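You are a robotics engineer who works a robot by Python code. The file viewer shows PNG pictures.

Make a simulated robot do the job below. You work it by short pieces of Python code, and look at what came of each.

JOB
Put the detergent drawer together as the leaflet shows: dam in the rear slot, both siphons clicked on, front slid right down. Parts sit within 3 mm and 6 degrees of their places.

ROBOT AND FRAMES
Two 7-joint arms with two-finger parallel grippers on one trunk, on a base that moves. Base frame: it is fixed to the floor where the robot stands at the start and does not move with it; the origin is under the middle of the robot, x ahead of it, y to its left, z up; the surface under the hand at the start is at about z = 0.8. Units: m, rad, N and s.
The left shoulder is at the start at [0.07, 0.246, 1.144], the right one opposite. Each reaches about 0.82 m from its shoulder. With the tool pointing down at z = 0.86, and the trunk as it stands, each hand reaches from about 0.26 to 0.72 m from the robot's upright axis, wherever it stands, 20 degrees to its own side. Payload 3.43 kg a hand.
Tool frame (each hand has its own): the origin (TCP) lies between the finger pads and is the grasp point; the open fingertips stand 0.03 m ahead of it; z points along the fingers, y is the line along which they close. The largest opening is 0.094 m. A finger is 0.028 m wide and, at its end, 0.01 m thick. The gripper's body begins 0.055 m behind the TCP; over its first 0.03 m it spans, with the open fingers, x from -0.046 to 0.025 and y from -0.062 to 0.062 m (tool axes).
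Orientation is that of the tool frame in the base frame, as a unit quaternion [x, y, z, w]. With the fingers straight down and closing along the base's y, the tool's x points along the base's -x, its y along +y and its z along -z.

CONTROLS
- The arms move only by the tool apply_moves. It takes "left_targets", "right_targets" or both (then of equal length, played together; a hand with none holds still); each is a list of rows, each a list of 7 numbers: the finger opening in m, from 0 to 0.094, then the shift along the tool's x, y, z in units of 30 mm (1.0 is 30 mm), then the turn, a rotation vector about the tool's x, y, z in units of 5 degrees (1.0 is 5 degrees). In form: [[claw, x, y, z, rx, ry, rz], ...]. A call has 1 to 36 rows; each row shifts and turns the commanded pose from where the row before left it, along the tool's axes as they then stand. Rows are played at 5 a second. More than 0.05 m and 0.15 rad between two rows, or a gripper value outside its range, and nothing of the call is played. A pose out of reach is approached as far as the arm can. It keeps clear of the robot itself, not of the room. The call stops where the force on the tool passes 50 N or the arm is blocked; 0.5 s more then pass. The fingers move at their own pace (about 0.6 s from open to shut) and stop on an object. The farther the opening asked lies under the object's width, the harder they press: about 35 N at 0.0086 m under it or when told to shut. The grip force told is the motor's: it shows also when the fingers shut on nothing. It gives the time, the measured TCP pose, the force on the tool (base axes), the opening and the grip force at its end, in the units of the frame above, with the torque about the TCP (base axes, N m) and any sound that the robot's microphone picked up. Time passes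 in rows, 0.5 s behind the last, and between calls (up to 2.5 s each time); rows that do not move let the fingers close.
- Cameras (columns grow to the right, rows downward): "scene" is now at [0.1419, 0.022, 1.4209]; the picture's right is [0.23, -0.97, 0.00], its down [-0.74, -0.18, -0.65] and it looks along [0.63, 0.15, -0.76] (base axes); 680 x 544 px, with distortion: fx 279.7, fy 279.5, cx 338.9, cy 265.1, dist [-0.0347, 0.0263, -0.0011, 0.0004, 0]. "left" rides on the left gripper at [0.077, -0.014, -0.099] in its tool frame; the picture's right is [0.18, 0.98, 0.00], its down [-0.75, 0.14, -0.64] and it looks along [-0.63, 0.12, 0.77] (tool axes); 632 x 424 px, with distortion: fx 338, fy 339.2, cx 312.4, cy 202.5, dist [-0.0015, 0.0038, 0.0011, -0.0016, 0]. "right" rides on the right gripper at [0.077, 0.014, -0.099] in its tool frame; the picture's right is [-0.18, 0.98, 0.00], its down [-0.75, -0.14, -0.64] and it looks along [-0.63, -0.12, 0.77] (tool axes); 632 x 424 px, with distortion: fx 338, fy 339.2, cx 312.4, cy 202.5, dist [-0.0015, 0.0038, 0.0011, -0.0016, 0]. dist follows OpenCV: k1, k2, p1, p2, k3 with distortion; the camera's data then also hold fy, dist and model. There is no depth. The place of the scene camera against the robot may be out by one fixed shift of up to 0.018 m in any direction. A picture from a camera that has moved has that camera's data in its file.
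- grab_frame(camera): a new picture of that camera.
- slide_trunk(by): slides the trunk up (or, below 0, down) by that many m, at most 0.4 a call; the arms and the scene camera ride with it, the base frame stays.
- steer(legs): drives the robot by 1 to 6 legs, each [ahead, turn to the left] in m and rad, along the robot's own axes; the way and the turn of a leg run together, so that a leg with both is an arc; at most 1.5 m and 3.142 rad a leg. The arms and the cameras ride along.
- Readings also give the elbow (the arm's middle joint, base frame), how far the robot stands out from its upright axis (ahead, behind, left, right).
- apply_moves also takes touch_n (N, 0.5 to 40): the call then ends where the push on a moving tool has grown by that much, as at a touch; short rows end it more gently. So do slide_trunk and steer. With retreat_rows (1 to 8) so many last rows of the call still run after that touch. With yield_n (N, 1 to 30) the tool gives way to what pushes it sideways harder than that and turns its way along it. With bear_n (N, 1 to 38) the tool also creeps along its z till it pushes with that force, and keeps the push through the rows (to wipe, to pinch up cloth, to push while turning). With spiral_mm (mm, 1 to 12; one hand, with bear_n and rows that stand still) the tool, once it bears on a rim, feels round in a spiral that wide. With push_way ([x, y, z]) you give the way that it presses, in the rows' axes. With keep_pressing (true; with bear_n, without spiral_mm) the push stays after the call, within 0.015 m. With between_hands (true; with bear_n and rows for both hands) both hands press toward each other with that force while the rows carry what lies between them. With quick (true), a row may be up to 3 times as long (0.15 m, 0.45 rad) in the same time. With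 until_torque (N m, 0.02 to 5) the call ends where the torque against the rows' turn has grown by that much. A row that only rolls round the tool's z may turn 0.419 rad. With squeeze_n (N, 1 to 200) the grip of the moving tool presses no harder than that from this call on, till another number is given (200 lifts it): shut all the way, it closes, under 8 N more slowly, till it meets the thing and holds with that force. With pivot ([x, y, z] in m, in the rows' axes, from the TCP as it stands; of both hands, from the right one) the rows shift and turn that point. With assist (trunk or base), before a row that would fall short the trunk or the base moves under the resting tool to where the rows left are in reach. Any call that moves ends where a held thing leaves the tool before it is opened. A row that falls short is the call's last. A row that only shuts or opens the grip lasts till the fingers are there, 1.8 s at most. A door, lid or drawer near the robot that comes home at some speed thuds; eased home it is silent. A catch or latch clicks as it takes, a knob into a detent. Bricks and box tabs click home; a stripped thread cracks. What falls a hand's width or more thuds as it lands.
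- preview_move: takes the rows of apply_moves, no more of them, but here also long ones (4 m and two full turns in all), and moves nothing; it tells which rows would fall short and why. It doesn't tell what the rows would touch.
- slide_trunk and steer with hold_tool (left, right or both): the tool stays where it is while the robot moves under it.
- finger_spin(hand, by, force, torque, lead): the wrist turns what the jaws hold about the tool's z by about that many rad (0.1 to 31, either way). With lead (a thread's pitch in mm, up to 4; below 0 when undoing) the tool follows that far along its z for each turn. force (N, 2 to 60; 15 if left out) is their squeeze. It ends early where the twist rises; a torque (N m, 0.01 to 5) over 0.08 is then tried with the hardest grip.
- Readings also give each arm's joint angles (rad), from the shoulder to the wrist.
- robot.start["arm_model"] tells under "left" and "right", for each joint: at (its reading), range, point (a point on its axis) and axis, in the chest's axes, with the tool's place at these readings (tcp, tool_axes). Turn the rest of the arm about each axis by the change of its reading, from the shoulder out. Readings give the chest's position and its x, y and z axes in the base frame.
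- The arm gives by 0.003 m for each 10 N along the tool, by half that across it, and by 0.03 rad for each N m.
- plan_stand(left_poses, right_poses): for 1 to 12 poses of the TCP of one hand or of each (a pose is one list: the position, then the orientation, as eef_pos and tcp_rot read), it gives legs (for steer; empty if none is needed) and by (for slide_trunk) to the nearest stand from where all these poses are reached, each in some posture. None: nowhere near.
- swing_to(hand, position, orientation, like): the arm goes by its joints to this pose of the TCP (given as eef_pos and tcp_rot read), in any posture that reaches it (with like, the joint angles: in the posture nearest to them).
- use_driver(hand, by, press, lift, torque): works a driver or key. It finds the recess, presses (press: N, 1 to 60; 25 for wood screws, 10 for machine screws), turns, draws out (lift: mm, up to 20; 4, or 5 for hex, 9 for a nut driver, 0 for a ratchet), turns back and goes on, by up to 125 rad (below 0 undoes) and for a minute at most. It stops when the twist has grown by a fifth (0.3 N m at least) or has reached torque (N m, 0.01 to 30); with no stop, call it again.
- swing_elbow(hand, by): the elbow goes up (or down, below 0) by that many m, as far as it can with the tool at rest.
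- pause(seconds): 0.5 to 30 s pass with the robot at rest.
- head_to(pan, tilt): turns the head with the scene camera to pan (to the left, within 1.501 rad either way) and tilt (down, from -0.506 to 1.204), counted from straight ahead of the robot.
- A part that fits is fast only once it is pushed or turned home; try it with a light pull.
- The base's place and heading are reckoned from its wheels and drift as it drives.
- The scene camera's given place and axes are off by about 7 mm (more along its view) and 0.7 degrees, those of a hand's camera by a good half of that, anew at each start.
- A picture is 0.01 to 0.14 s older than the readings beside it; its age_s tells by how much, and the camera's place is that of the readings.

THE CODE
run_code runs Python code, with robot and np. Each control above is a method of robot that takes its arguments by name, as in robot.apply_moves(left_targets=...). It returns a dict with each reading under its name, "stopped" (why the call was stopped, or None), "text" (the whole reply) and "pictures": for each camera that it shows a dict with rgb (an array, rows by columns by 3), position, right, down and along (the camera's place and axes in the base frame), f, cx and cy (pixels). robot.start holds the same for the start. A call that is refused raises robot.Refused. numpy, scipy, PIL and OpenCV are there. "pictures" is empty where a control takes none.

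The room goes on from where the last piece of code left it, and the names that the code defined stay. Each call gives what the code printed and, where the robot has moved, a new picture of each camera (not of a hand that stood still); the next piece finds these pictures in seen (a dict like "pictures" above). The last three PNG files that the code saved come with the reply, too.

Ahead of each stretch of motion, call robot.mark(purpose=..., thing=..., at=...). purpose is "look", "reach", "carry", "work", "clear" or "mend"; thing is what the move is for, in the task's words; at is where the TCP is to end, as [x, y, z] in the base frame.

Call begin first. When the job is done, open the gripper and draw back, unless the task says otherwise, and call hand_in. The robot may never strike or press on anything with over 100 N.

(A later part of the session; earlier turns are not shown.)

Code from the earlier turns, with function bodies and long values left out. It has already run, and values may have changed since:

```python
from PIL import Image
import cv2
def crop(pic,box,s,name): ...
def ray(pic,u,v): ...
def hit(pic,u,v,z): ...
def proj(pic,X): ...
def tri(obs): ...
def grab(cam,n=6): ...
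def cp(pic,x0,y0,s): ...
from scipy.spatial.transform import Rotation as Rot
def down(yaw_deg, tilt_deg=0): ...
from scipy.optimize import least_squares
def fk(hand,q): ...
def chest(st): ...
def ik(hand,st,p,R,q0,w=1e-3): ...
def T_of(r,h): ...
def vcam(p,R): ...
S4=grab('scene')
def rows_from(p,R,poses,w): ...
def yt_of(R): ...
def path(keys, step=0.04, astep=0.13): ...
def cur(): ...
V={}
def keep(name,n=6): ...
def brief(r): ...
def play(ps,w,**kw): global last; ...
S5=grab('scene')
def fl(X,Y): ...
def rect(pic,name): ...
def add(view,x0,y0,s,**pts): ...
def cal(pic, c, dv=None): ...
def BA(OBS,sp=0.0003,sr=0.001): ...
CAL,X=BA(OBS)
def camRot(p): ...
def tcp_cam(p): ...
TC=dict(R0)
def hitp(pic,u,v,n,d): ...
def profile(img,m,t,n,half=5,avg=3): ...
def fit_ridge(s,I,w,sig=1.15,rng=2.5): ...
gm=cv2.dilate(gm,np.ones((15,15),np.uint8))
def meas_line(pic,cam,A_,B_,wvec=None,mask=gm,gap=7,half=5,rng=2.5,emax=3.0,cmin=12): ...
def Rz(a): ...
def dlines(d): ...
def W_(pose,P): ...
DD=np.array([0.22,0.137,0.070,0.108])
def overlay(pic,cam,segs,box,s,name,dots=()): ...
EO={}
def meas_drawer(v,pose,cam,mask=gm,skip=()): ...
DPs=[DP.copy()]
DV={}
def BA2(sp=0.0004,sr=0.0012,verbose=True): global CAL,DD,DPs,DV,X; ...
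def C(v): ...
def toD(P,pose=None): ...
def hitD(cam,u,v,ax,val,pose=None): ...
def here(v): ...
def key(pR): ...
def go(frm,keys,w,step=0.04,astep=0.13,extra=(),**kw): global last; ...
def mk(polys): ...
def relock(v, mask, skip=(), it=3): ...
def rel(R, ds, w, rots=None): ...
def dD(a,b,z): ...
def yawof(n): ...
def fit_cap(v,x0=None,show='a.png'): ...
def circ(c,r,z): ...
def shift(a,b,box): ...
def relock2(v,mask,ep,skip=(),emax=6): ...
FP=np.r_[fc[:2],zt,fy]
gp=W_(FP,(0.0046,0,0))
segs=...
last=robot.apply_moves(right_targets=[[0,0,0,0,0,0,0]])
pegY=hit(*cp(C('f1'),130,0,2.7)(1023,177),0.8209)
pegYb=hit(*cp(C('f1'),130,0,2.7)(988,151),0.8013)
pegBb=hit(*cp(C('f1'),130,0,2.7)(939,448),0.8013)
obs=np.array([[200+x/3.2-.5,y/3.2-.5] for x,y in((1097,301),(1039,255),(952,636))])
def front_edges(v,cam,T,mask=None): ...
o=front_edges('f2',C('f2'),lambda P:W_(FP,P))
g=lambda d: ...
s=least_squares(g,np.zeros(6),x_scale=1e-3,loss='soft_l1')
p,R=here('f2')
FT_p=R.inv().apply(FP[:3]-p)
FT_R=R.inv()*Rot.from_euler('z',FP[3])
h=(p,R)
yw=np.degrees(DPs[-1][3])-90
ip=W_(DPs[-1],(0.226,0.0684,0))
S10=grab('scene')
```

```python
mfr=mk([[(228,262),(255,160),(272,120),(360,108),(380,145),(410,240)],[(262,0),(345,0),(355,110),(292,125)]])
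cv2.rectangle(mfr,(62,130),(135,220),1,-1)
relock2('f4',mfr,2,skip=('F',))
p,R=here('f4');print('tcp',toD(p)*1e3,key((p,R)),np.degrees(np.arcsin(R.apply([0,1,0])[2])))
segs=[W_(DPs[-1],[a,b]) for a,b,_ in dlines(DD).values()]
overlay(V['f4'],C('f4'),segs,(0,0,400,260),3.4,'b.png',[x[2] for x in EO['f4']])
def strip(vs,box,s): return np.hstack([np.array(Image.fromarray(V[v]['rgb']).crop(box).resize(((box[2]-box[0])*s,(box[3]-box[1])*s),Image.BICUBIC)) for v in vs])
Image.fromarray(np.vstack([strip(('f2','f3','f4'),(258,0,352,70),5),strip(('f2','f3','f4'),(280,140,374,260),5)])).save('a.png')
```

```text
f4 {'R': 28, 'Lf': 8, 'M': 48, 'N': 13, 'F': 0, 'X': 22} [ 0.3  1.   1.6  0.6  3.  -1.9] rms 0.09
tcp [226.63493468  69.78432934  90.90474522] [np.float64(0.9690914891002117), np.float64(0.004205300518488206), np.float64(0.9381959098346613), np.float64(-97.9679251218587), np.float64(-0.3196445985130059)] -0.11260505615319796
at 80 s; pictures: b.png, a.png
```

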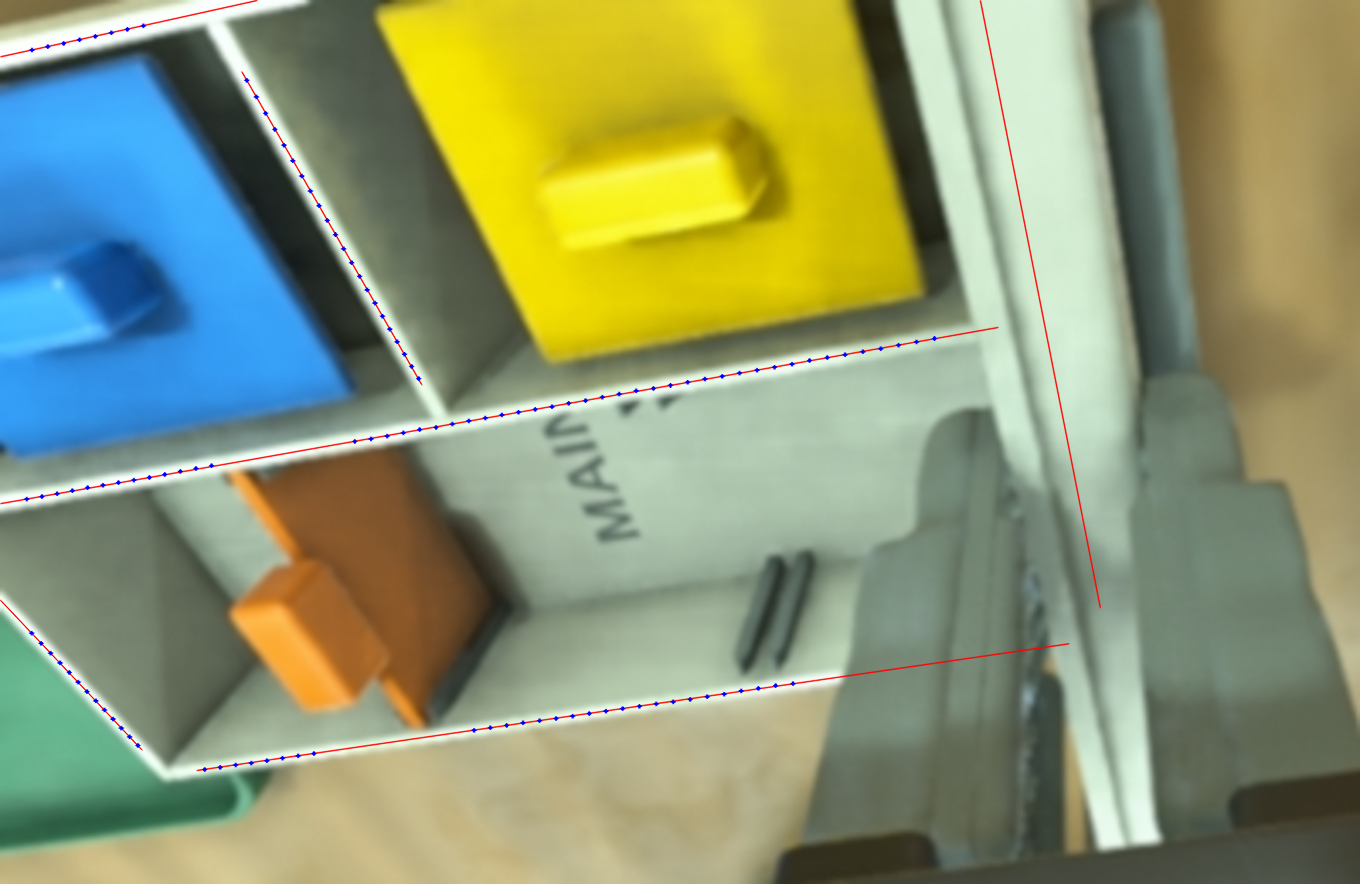

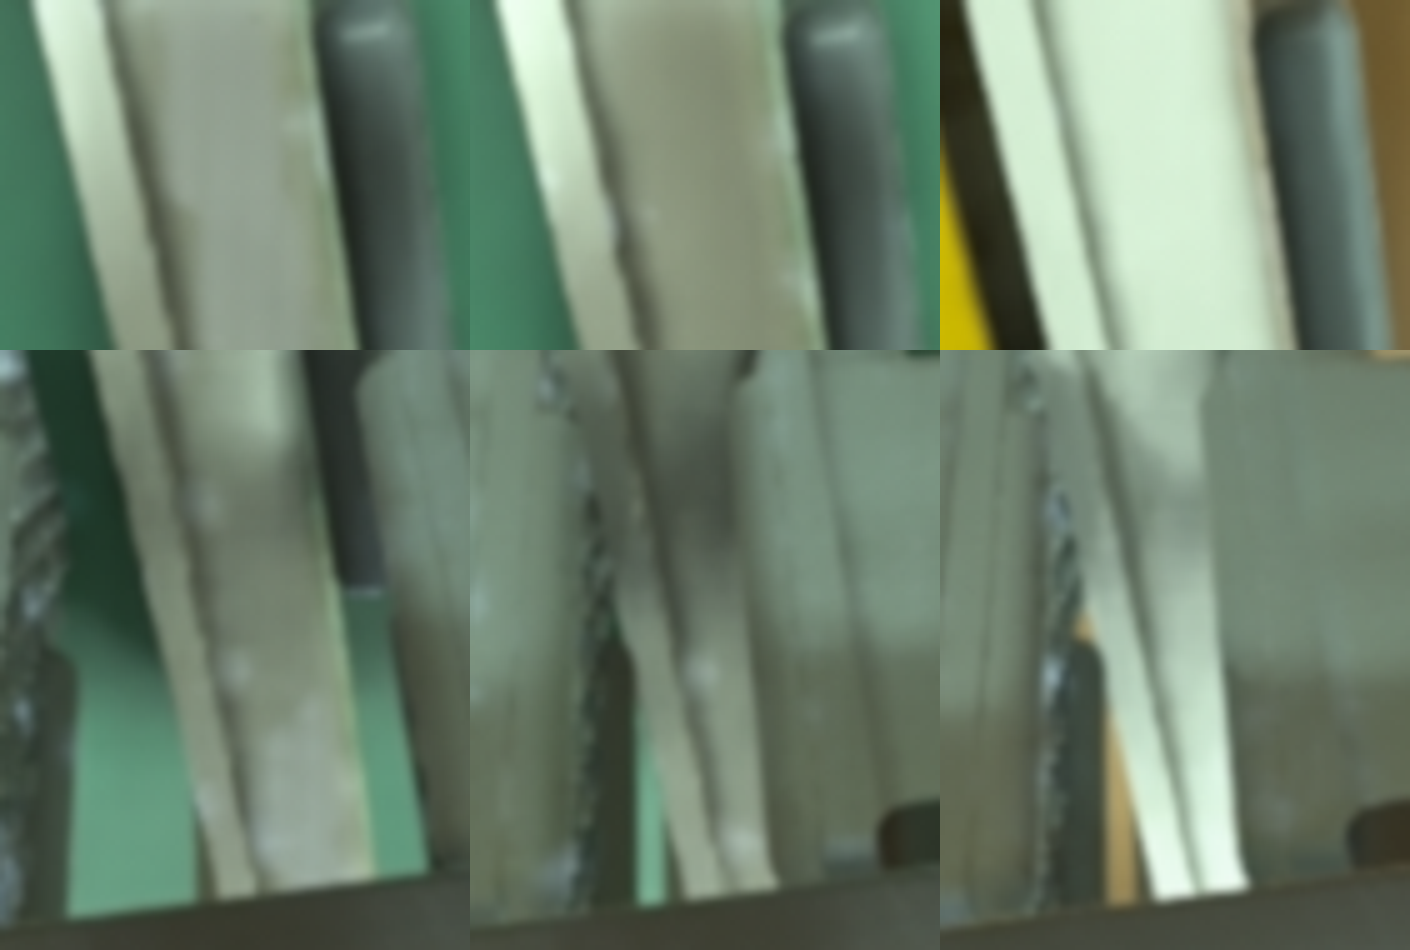

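```python
FT2=FT_p+np.array([-0.0003,0.0001,0])
def chans(v):
    p,R=here(v);o=np.array([toD(p+R.apply(FT2+FT_R.apply([-0.0014,b,z])))*1e3 for z in(-0.0625,0) for b in(0.075,-0.075)])
    print(v,'bottom L,R',o[0].round(1),o[1].round(1),'mid',o[:2].mean(0).round(1),'top mid',o[2:].mean(0).round(1));return o
o=chans('f4');print('flange a',DD[0]*1e3,'centre b',DD[1]/2*1e3)
BA2();o=chans('f4');print('flange a',DD[0]*1e3,'centre b',DD[1]/2*1e3)
```

```text
f4 bottom L,R [221.7 144.9   8.7] [221.5  -5.1   8.2] mid [221.6  69.9   8.5] top mid [221.3  69.7  70.9]
flange a 219.7957003186166 centre b 68.26278634469296
cal [-3.9  2.7 -0.7 -0.3  3.1  0.6 -0.5] sd [0.2 0.9 1.1 0.9 1.1 1.1 1.6] ft [0.0137 0.0304] [[0.4, 0.1], [-1.2, 0.5], [0.2, -0.1], [-1.5, 1.2]]
dims [219.8 136.5  69.7 108.4]
drawer [ 0.7341 -0.0344  0.8473] -8.04 [0.2 0.3 1.4 1.4]
drawer [ 0.7343 -0.0327  0.8473] -8.22 [0.4 0.4 1.4 1.7]
drawer [ 0.7348 -0.0334  0.8472] -8.13 [0.4 0.5 1.4 1.7]
  b1 [-0.3  0.4 -0.4  0.2  0.7  0.1] 
  b2 [ 0.   0.3 -0.2  0.3  0.3  0.4] 
  b4 [ 0.1 -0.1  0.5 -0.6 -0.7 -1.2] 0.11
  b9 [ 0.2  0.1 -0.2 -0.1 -0.1 -0.6] 0.12
  f1 [-0.4 -0.2  0.2 -0.5  0.8 -0.5] 
  f4 [ 0.   0.5  1.3  0.   2.3 -1.1] 0.09
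  r4 [ 0.3 -0.1  0.1 -0.  -0.7  0.7] 0.08
  v1 [-0.3  0.1 -0.1  0.3  1.1  1.8] 0.12
  v2 [ 0.6  0.4  0.  -0.1 -2.1  0.2] 0.11
  v3 [ 0.5 -0.7  0.4 -2.2 -2.5 -0.7] 0.1
  v4 [ 0.3 -0.6  0.3 -1.1 -0.2  0.3] 0.03
  v6 [ 0.2 -0.5 -0.2  0.  -0.   1. ] 0.1
  v9 [-0.2  0.5 -0.3  0.1 -0.3 -0.7] 0.15
  y1 [-1.3  0.3  0.   0.4  1.   0.3] 
  y3 [-0.2 -0.1 -0.7  0.4  1.3  0.7] 0.08
  y7 [-0.  -0.5 -0.1 -0.3  0.8  0.4] 0.15
[(('b1', 'yFR'), array([-0.9,  1. ])), (('v1', 'D_pNb'), array([0.1, 0.7]))]
f4 bottom L,R [221.6 144.8   8.4] [221.5  -5.2   8.1] mid [221.5  69.8   8.2] top mid [221.2  69.6  70.7]
flange a 219.7691088769799 centre b 68.2537314384771
at 80 s; pictures: none, as the robot has not moved
```

```python
p,R=here('f4')
last=robot.apply_moves(right_targets=rel(R,[dD(-1.7,-1.5,-3),dD(0,0,-2.5)],0.0));brief(last)
keep('f5');relock2('f5',mfr,2,skip=('F',));o=chans('f5')
S10=grab('scene',10);crop(S10,(290,190,365,250),16,'b.png')
```

```text
stop: None | p [0.9667 0.0024 0.9336] yaw -97.70 tilt -0.17 roll 0.15 w 0.015 gf 35.4 F [0.7, -0.9, -0.9] T [-0.02, -0.01, 0.02]
  q [1.18, 1.241, 2.107, 0.901, 0.723, 1.977, -1.445] elbow [0.6816, -0.1742, 1.1152] chest [0.1492, -0.0616, 1.1435]
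  > right joints allow a turn about the tool's z of: [4.538, -1.571]
f5 {'R': 32, 'Lf': 5, 'M': 46, 'N': 12, 'F': 0, 'X': 22} [ 0.4 -0.9  0.6 -0.1  0.7  0.3] rms 0.08
f5 bottom L,R [220.8 143.4   3.6] [220.7  -6.6   3.5] mid [220.8  68.4   3.5] top mid [220.3  68.4  66. ]
at 81 s; pictures: scene, right, b.png
```

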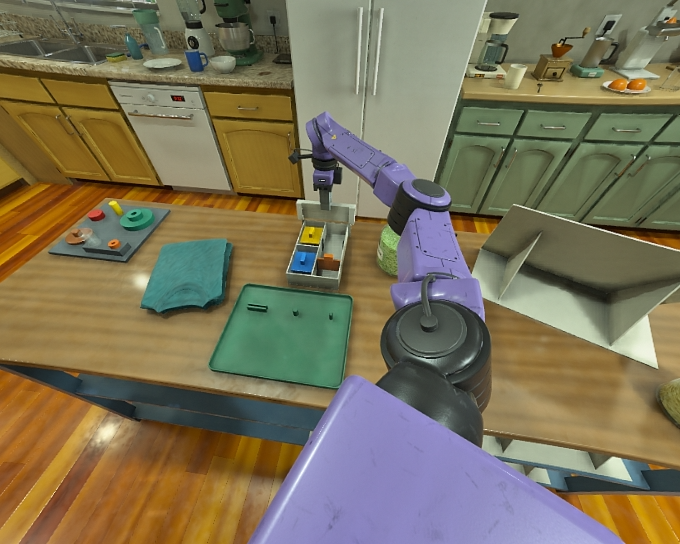

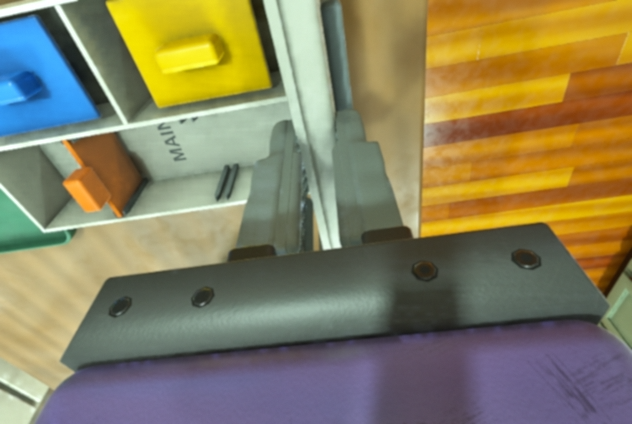

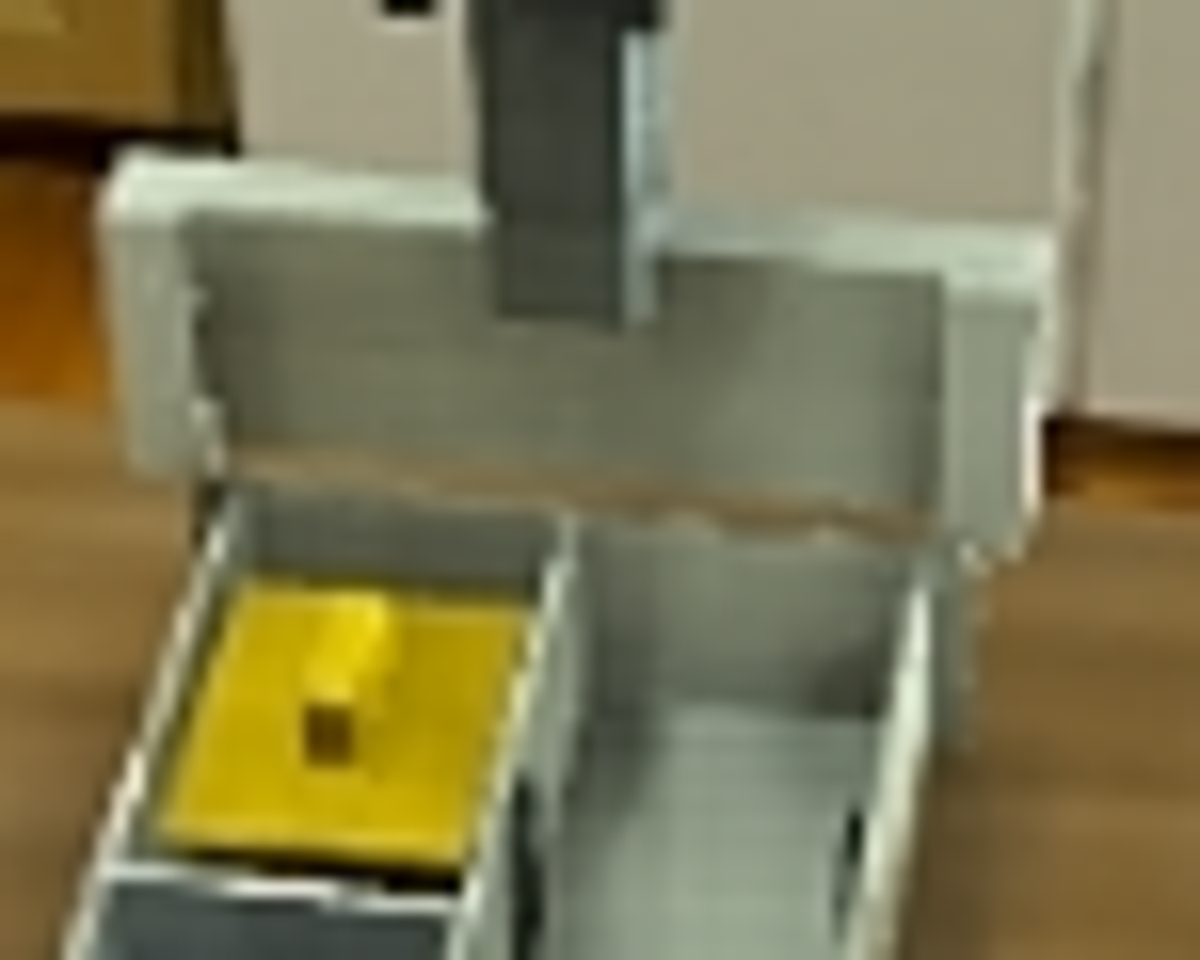

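```python
p,R=here('f5')
robot.mark(purpose="work",thing="front",at=[ip[0],ip[1],0.88])
last=robot.apply_moves(right_targets=rel(R,[dD(-0.8,-0.1,-1.5),dD(0,0,-1.5),dD(0,0,-2),dD(0,0,-2),dD(0,0,-3),dD(0,0,-4),dD(0,0,-4)],0.0),touch_n=4);brief(last)
keep('f6');relock2('f6',mfr,2,skip=('F',));o=chans('f6')
print('in hand',shift(V['f5'],V['f6'],(318,0,345,30)))
S10=grab('scene',10);crop(S10,(290,190,365,250),16,'b.png')
```

```text
stop: None | p [0.9671 0.0028 0.9151] yaw -97.70 tilt -0.16 roll -0.01 w 0.015 gf 35.1 F [0.2, 0.5, -1.5] T [-0.04, 0.01, 0.01]
  q [1.133, 1.239, 2.11, 0.901, 0.766, 1.92, -1.415] elbow [0.6805, -0.1726, 1.1047] chest [0.1492, -0.0614, 1.1435]
  > right joints allow a turn about the tool's z of: [4.538, -1.571]
f6 {'R': 40, 'Lf': 5, 'M': 37, 'N': 6, 'F': 0, 'X': 24} [ 0.3 -0.6  0.8 -0.2 -0.2 -3.3] rms 0.1
f6 bottom L,R [220.4 143.2 -14.6] [219.9  -6.8 -14.9] mid [220.2  68.2 -14.8] top mid [219.8  68.1  47.7]
in hand [-0.14  0.19]
at 83 s; pictures: scene, right, b.png
```

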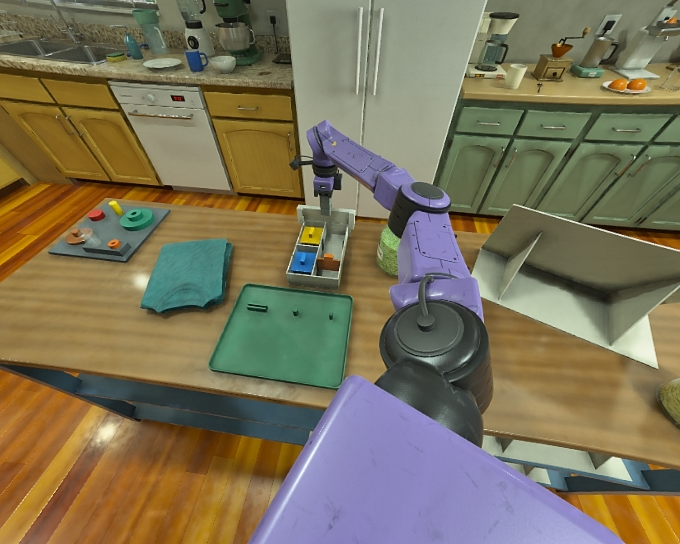

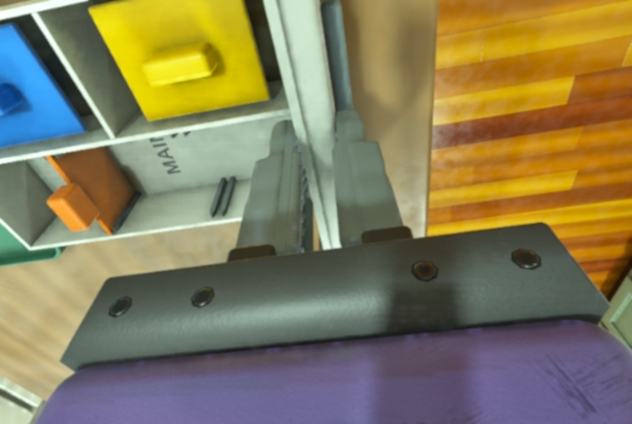

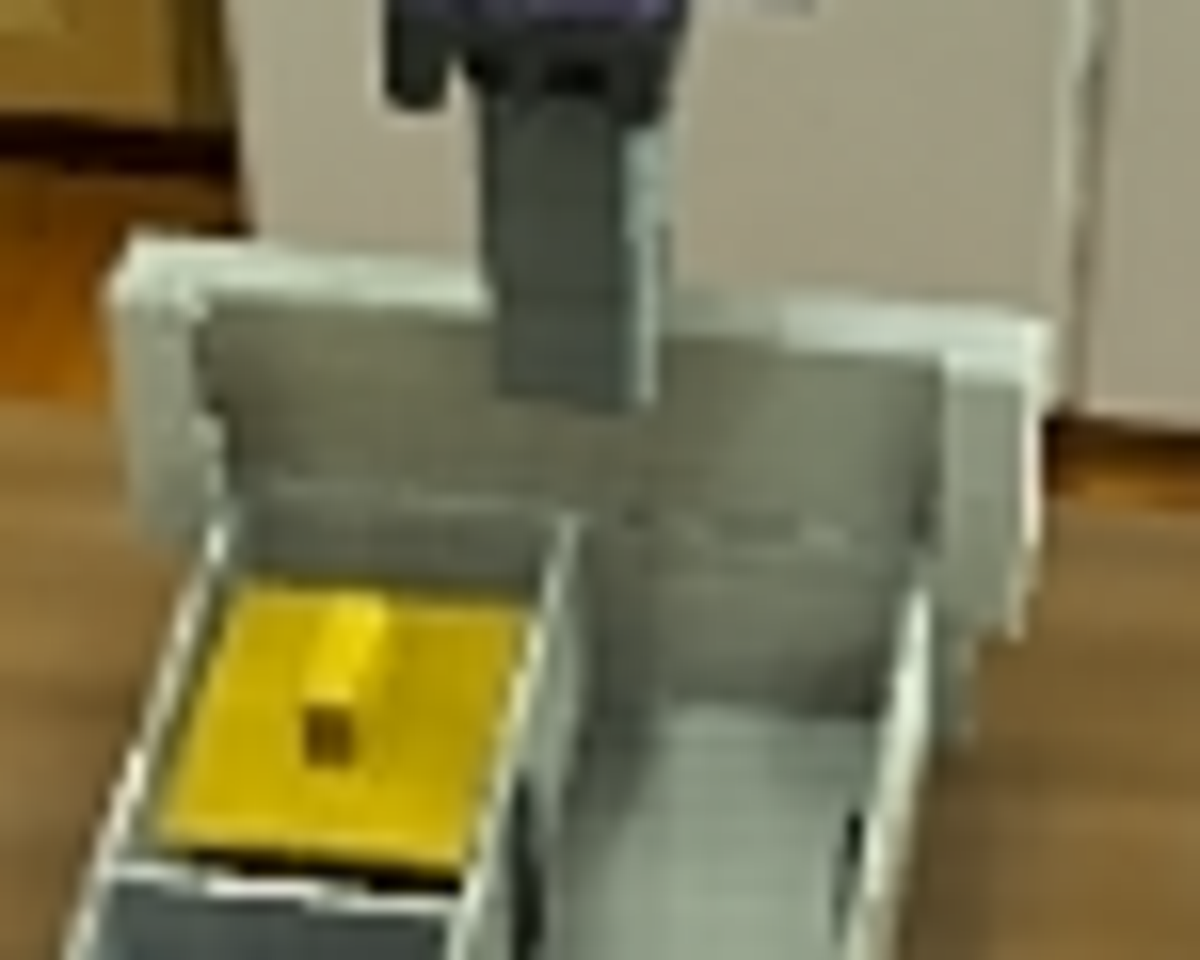

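```python
p,R=here('f6')
last=robot.apply_moves(right_targets=rel(R,[dD(0,0,-5)]*6+[dD(0,0,-2)]*6,0.0),touch_n=12);brief(last)
mfr2=mk([[(228,262),(255,160),(272,120),(360,108),(380,145),(410,240)],[(262,0),(345,0),(355,110),(292,125)]])
keep('f7');relock2('f7',mfr2,2,skip=('F',));o=chans('f7')
print('in hand',shift(V['f5'],V['f7'],(318,0,345,30)))
S10=grab('scene',10);crop(S10,(290,190,365,250),16,'b.png')
```

```text
stop: stopped in row 12 (right hand): the force on the tool changed by as much as was asked; the commanded pose now lies on the row's line, as far along as the tool got | p [0.9666 0.0028 0.8803] yaw -97.87 tilt -0.25 roll 0.06 w 0.015 gf 34.7 F [1.3, 0.1, 2.6] T [-0.06, 0.0, 0.0]
  q [1.068, 1.213, 2.108, 0.864, 0.831, 1.819, -1.379] elbow [0.6814, -0.1699, 1.0963] chest [0.1478, -0.0607, 1.1429]
  > right joints allow a turn about the tool's z of: [4.363, -1.571]
  > stopped in row 12 (right hand): the force on the tool changed by as much as was asked; the commanded pose now lies on the row's line, as far along as the tool got
f7 {'R': 19, 'Lf': 11, 'M': 49, 'N': 0, 'F': 0, 'X': 23} [ 0.6 -0.2  0.3 -2.6  0.  -4.1] rms 0.08
f7 bottom L,R [220.9 143.1 -49.2] [220.5  -6.9 -48.9] mid [220.7  68.1 -49.1] top mid [220.1  68.2  13.4]
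in hand [-0.26  0.25]
at 86 s; pictures: scene, right, b.png
```

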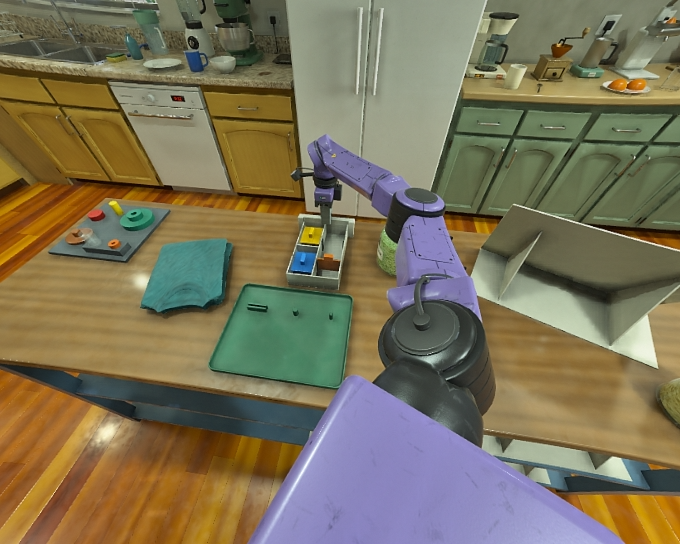

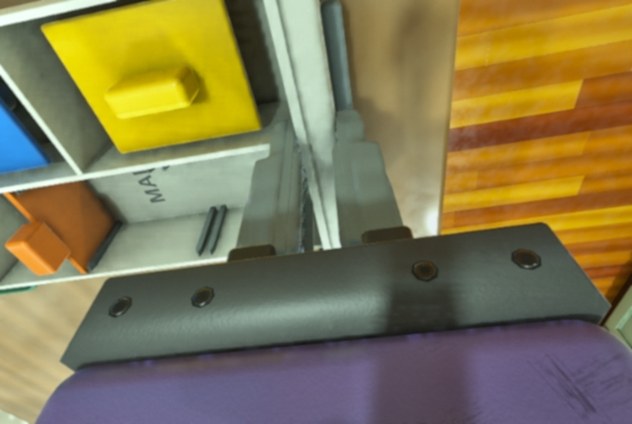

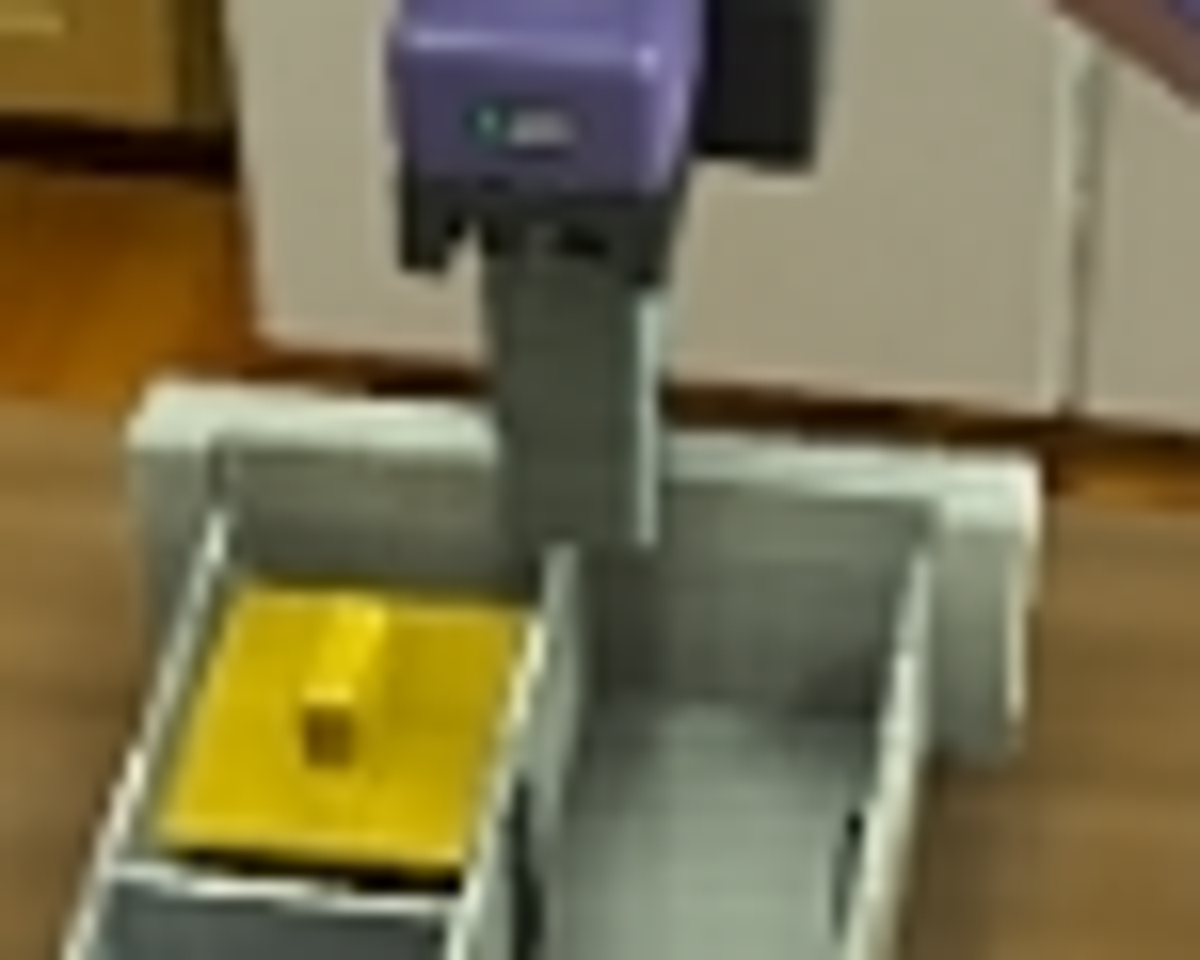

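```python
def zof(cam,u,v,a,b,pose):
    zs=np.linspace(-0.065,-0.035,301);e=np.linalg.norm(proj(cam,W_(pose,[(a,b,z) for z in zs]))-[u,v],axis=1);return zs[e.argmin()].round(4),e.min().round(2)
print(zof(*cp(C('v4'),120,0,2.6)(942,433),-0.0015,0.138,DPs[0]),zof(*cp(C('b1'),120,0,2.6)(1020,437),-0.0015,0.138,DPs[0]),zof(*cp(C('b1'),120,0,2.6)(551,507),-0.0015,-0.0015,DPs[0]),zof(*cp(C('r4'),0,0,5)(462,524),-0.0015,0.138,DPs[0]))
Wd_=DD[1]/2
segs=[W_(DPs[-1],[(a,b,0.0134),(a,b,-0.0491)]) for a,b in((0.213,Wd_-0.0875),)]
print(hitD(*cp(C('v4'),20,130,6)(507,125),1,0.0876,FP)*1e3,zof(*cp(C('v4'),20,130,6)(507,125),-0.0097,0.0877,FP),zof(*cp(C('v2'),0,0,4.4)(443,868),0.012,-0.0865,FP))
```

```text
(np.float64(-0.0479), np.float64(0.58)) (np.float64(-0.0497), np.float64(1.07)) (np.float64(-0.0484), np.float64(0.4)) (np.float64(-0.0469), np.float64(0.16))
[ -9.97010353  87.6        -62.8017281 ] (np.float64(-0.0625), np.float64(0.1)) (np.float64(-0.0603), np.float64(0.3))
at 86 s; pictures: none, as the robot has not moved
```

```python
h=here('f7');p=h[0]
robot.mark(purpose="clear",thing="front",at=[0.85,0.10,1.04])
ps=path([key(h),[p[0],p[1],0.915,-98,0],[0.85,0.10,1.04,-98,0]],0.028)
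ws=np.interp(np.arange(len(ps)),[1,len(ps)-3],[0.035,0.094])
last=robot.apply_moves(right_targets=[[0.035,0,0,0,0,0,0]]*2+rows_from(*h,ps,ws));brief(last)
keep('end',8);relock2('end',gm,2,skip=('F',))
segs=[W_(DPs[-1],[a,b]) for k,(a,b,_) in dlines(DD).items() if k!='F']
for a in(0.0537,0.1636): segs.append(W_(DPs[-1],[(a+i*.036,0.1031+j*.029,-0.0095) for i,j in((1,1),(1,-1),(-1,-1),(-1,1),(1,1))]))
segs.append(W_(DPs[-1],[(0.2212+a,0.0683+b,0.0134) for a,b in((-0.0085,0.0875),(-0.0085,0.0706),(-0.0038,0.0706),(-0.0038,-0.0706),(-0.0085,-0.0706),(-0.0085,-0.0875),(0.013,-0.0875),(0.013,0.0875),(-0.0085,0.0875))]))
segs.append(W_(DPs[-1],[(0.0636,0.002,0),(0.0636,0.068,0)]))
overlay(V['end'],C('end'),segs,(170,0,540,230),3.6,'a.png')
S11=grab('scene',8);crop(S11,(275,200,365,300),10,'b.png')
print('jar',shift(S5,S11,(374,225,392,275)),'board',shift(S4,S11,(560,300,680,375)),'tray',shift(S5,S11,(200,350,240,385)))
```

```text
stop: None | p [0.8493 0.1011 1.0373] yaw -98.35 tilt -0.41 roll 0.05 w 0.094 gf 0.1 F [-0.3, 0.0, 0.2] T [0.04, 0.0, 0.02]
  q [1.386, 1.269, 2.053, 1.401, 0.581, 2.358, -1.187] elbow [0.6812, -0.1741, 1.1374] chest [0.1483, -0.0606, 1.1424]
  > right joints allow a turn about the tool's z of: [4.363, -1.92]
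end {'R': 35, 'Lf': 42, 'M': 38, 'N': 23, 'F': 0, 'X': 12} [ 3.2  0.5  0.3 -0.2 -1.2 -2.6] rms 0.1
jar [ 0.01 -0.23] board [ 0.03 -0.23] tray [-0.23 -0.7 ]
at 89 s; pictures: scene, right, a.png, b.png
```

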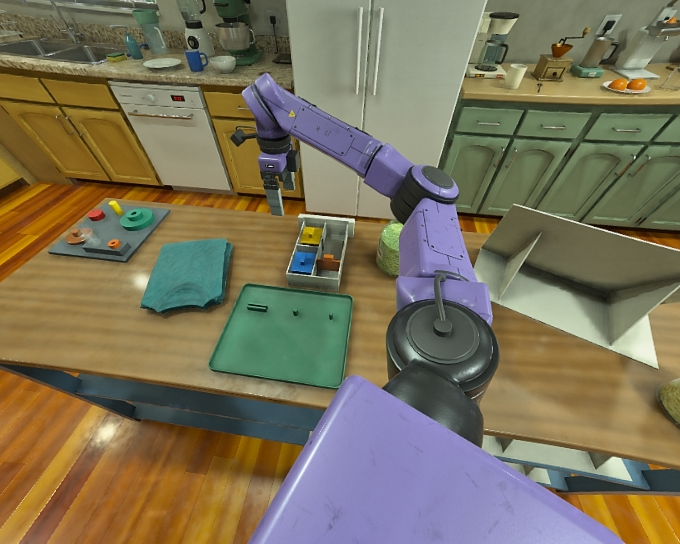

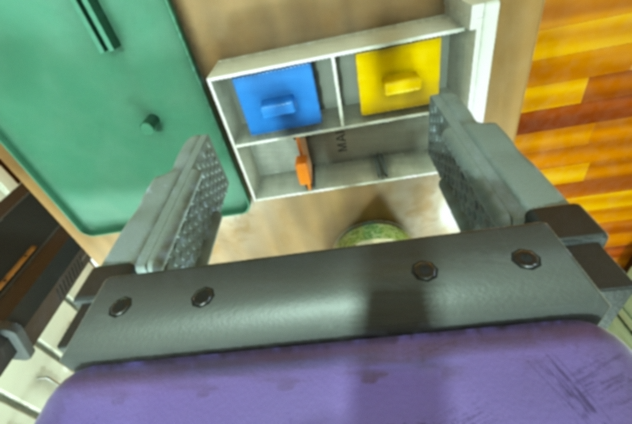

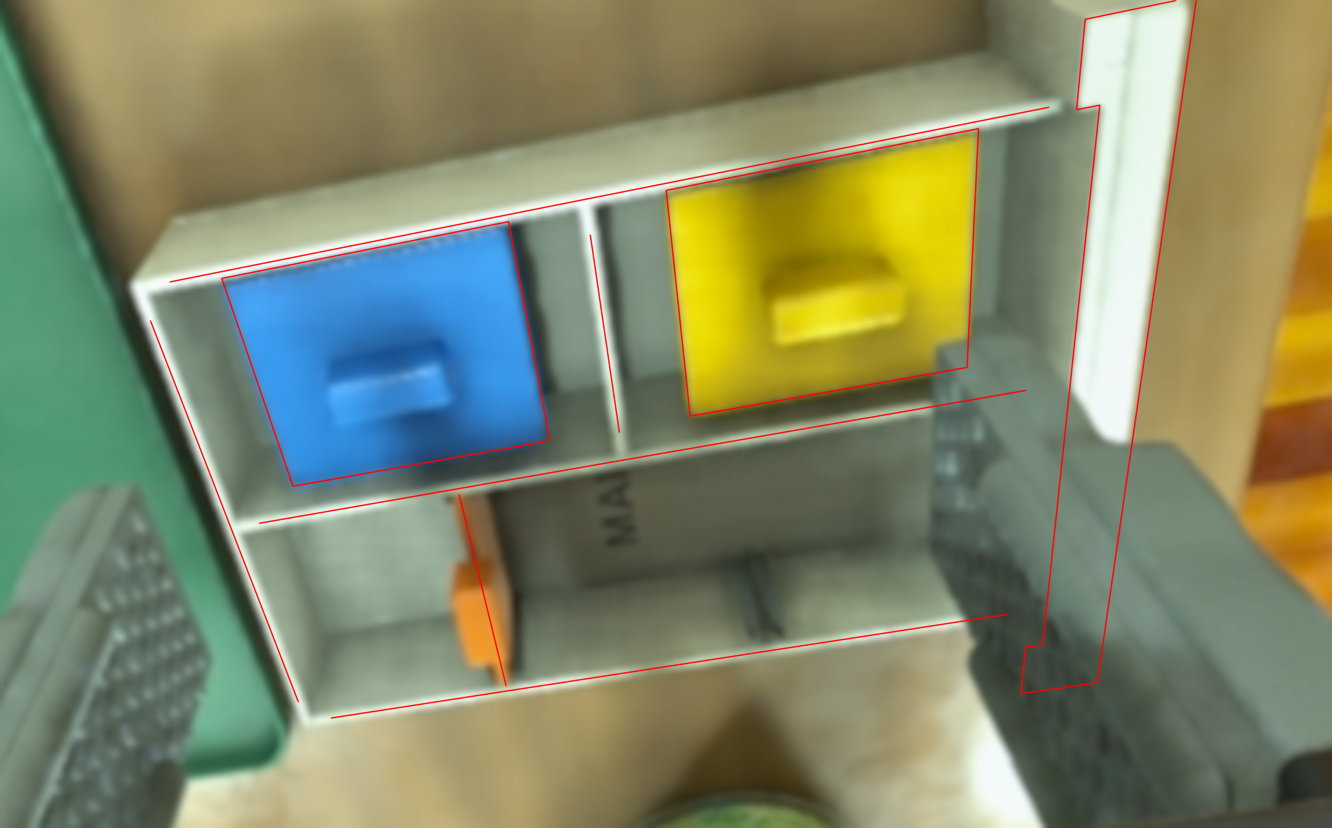

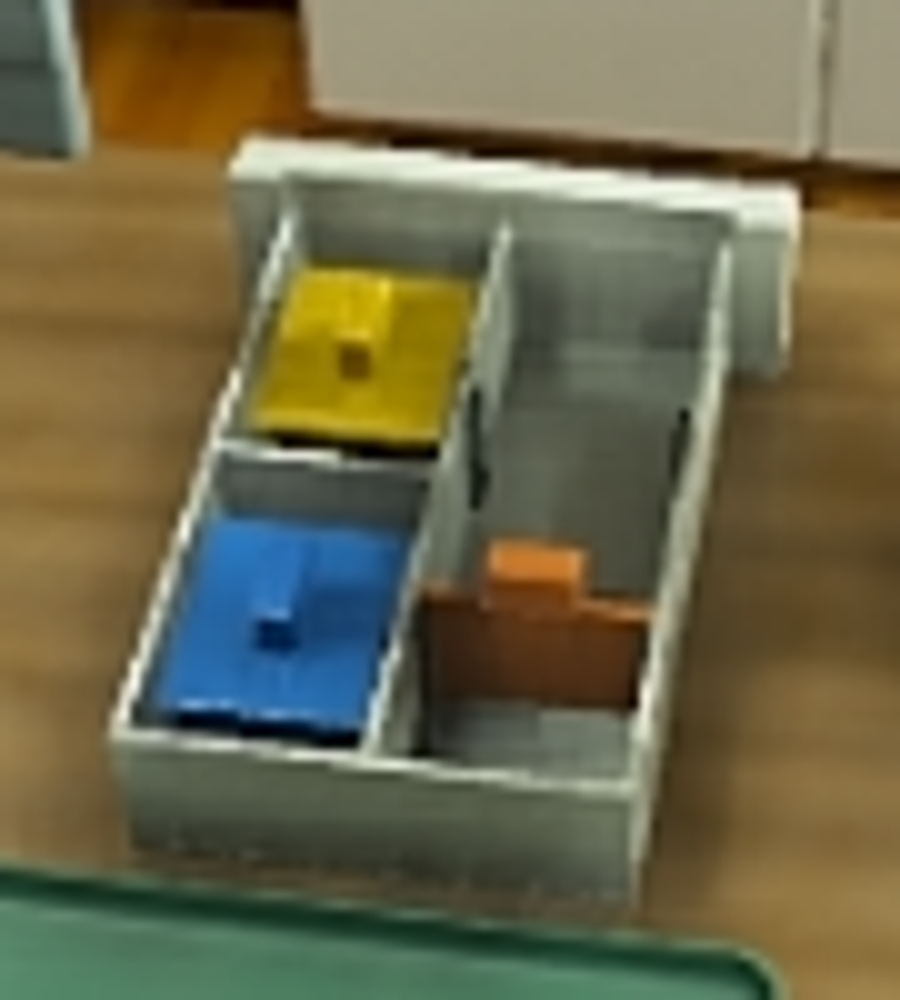

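Request:
hand_in()

```text
Handed in.
```

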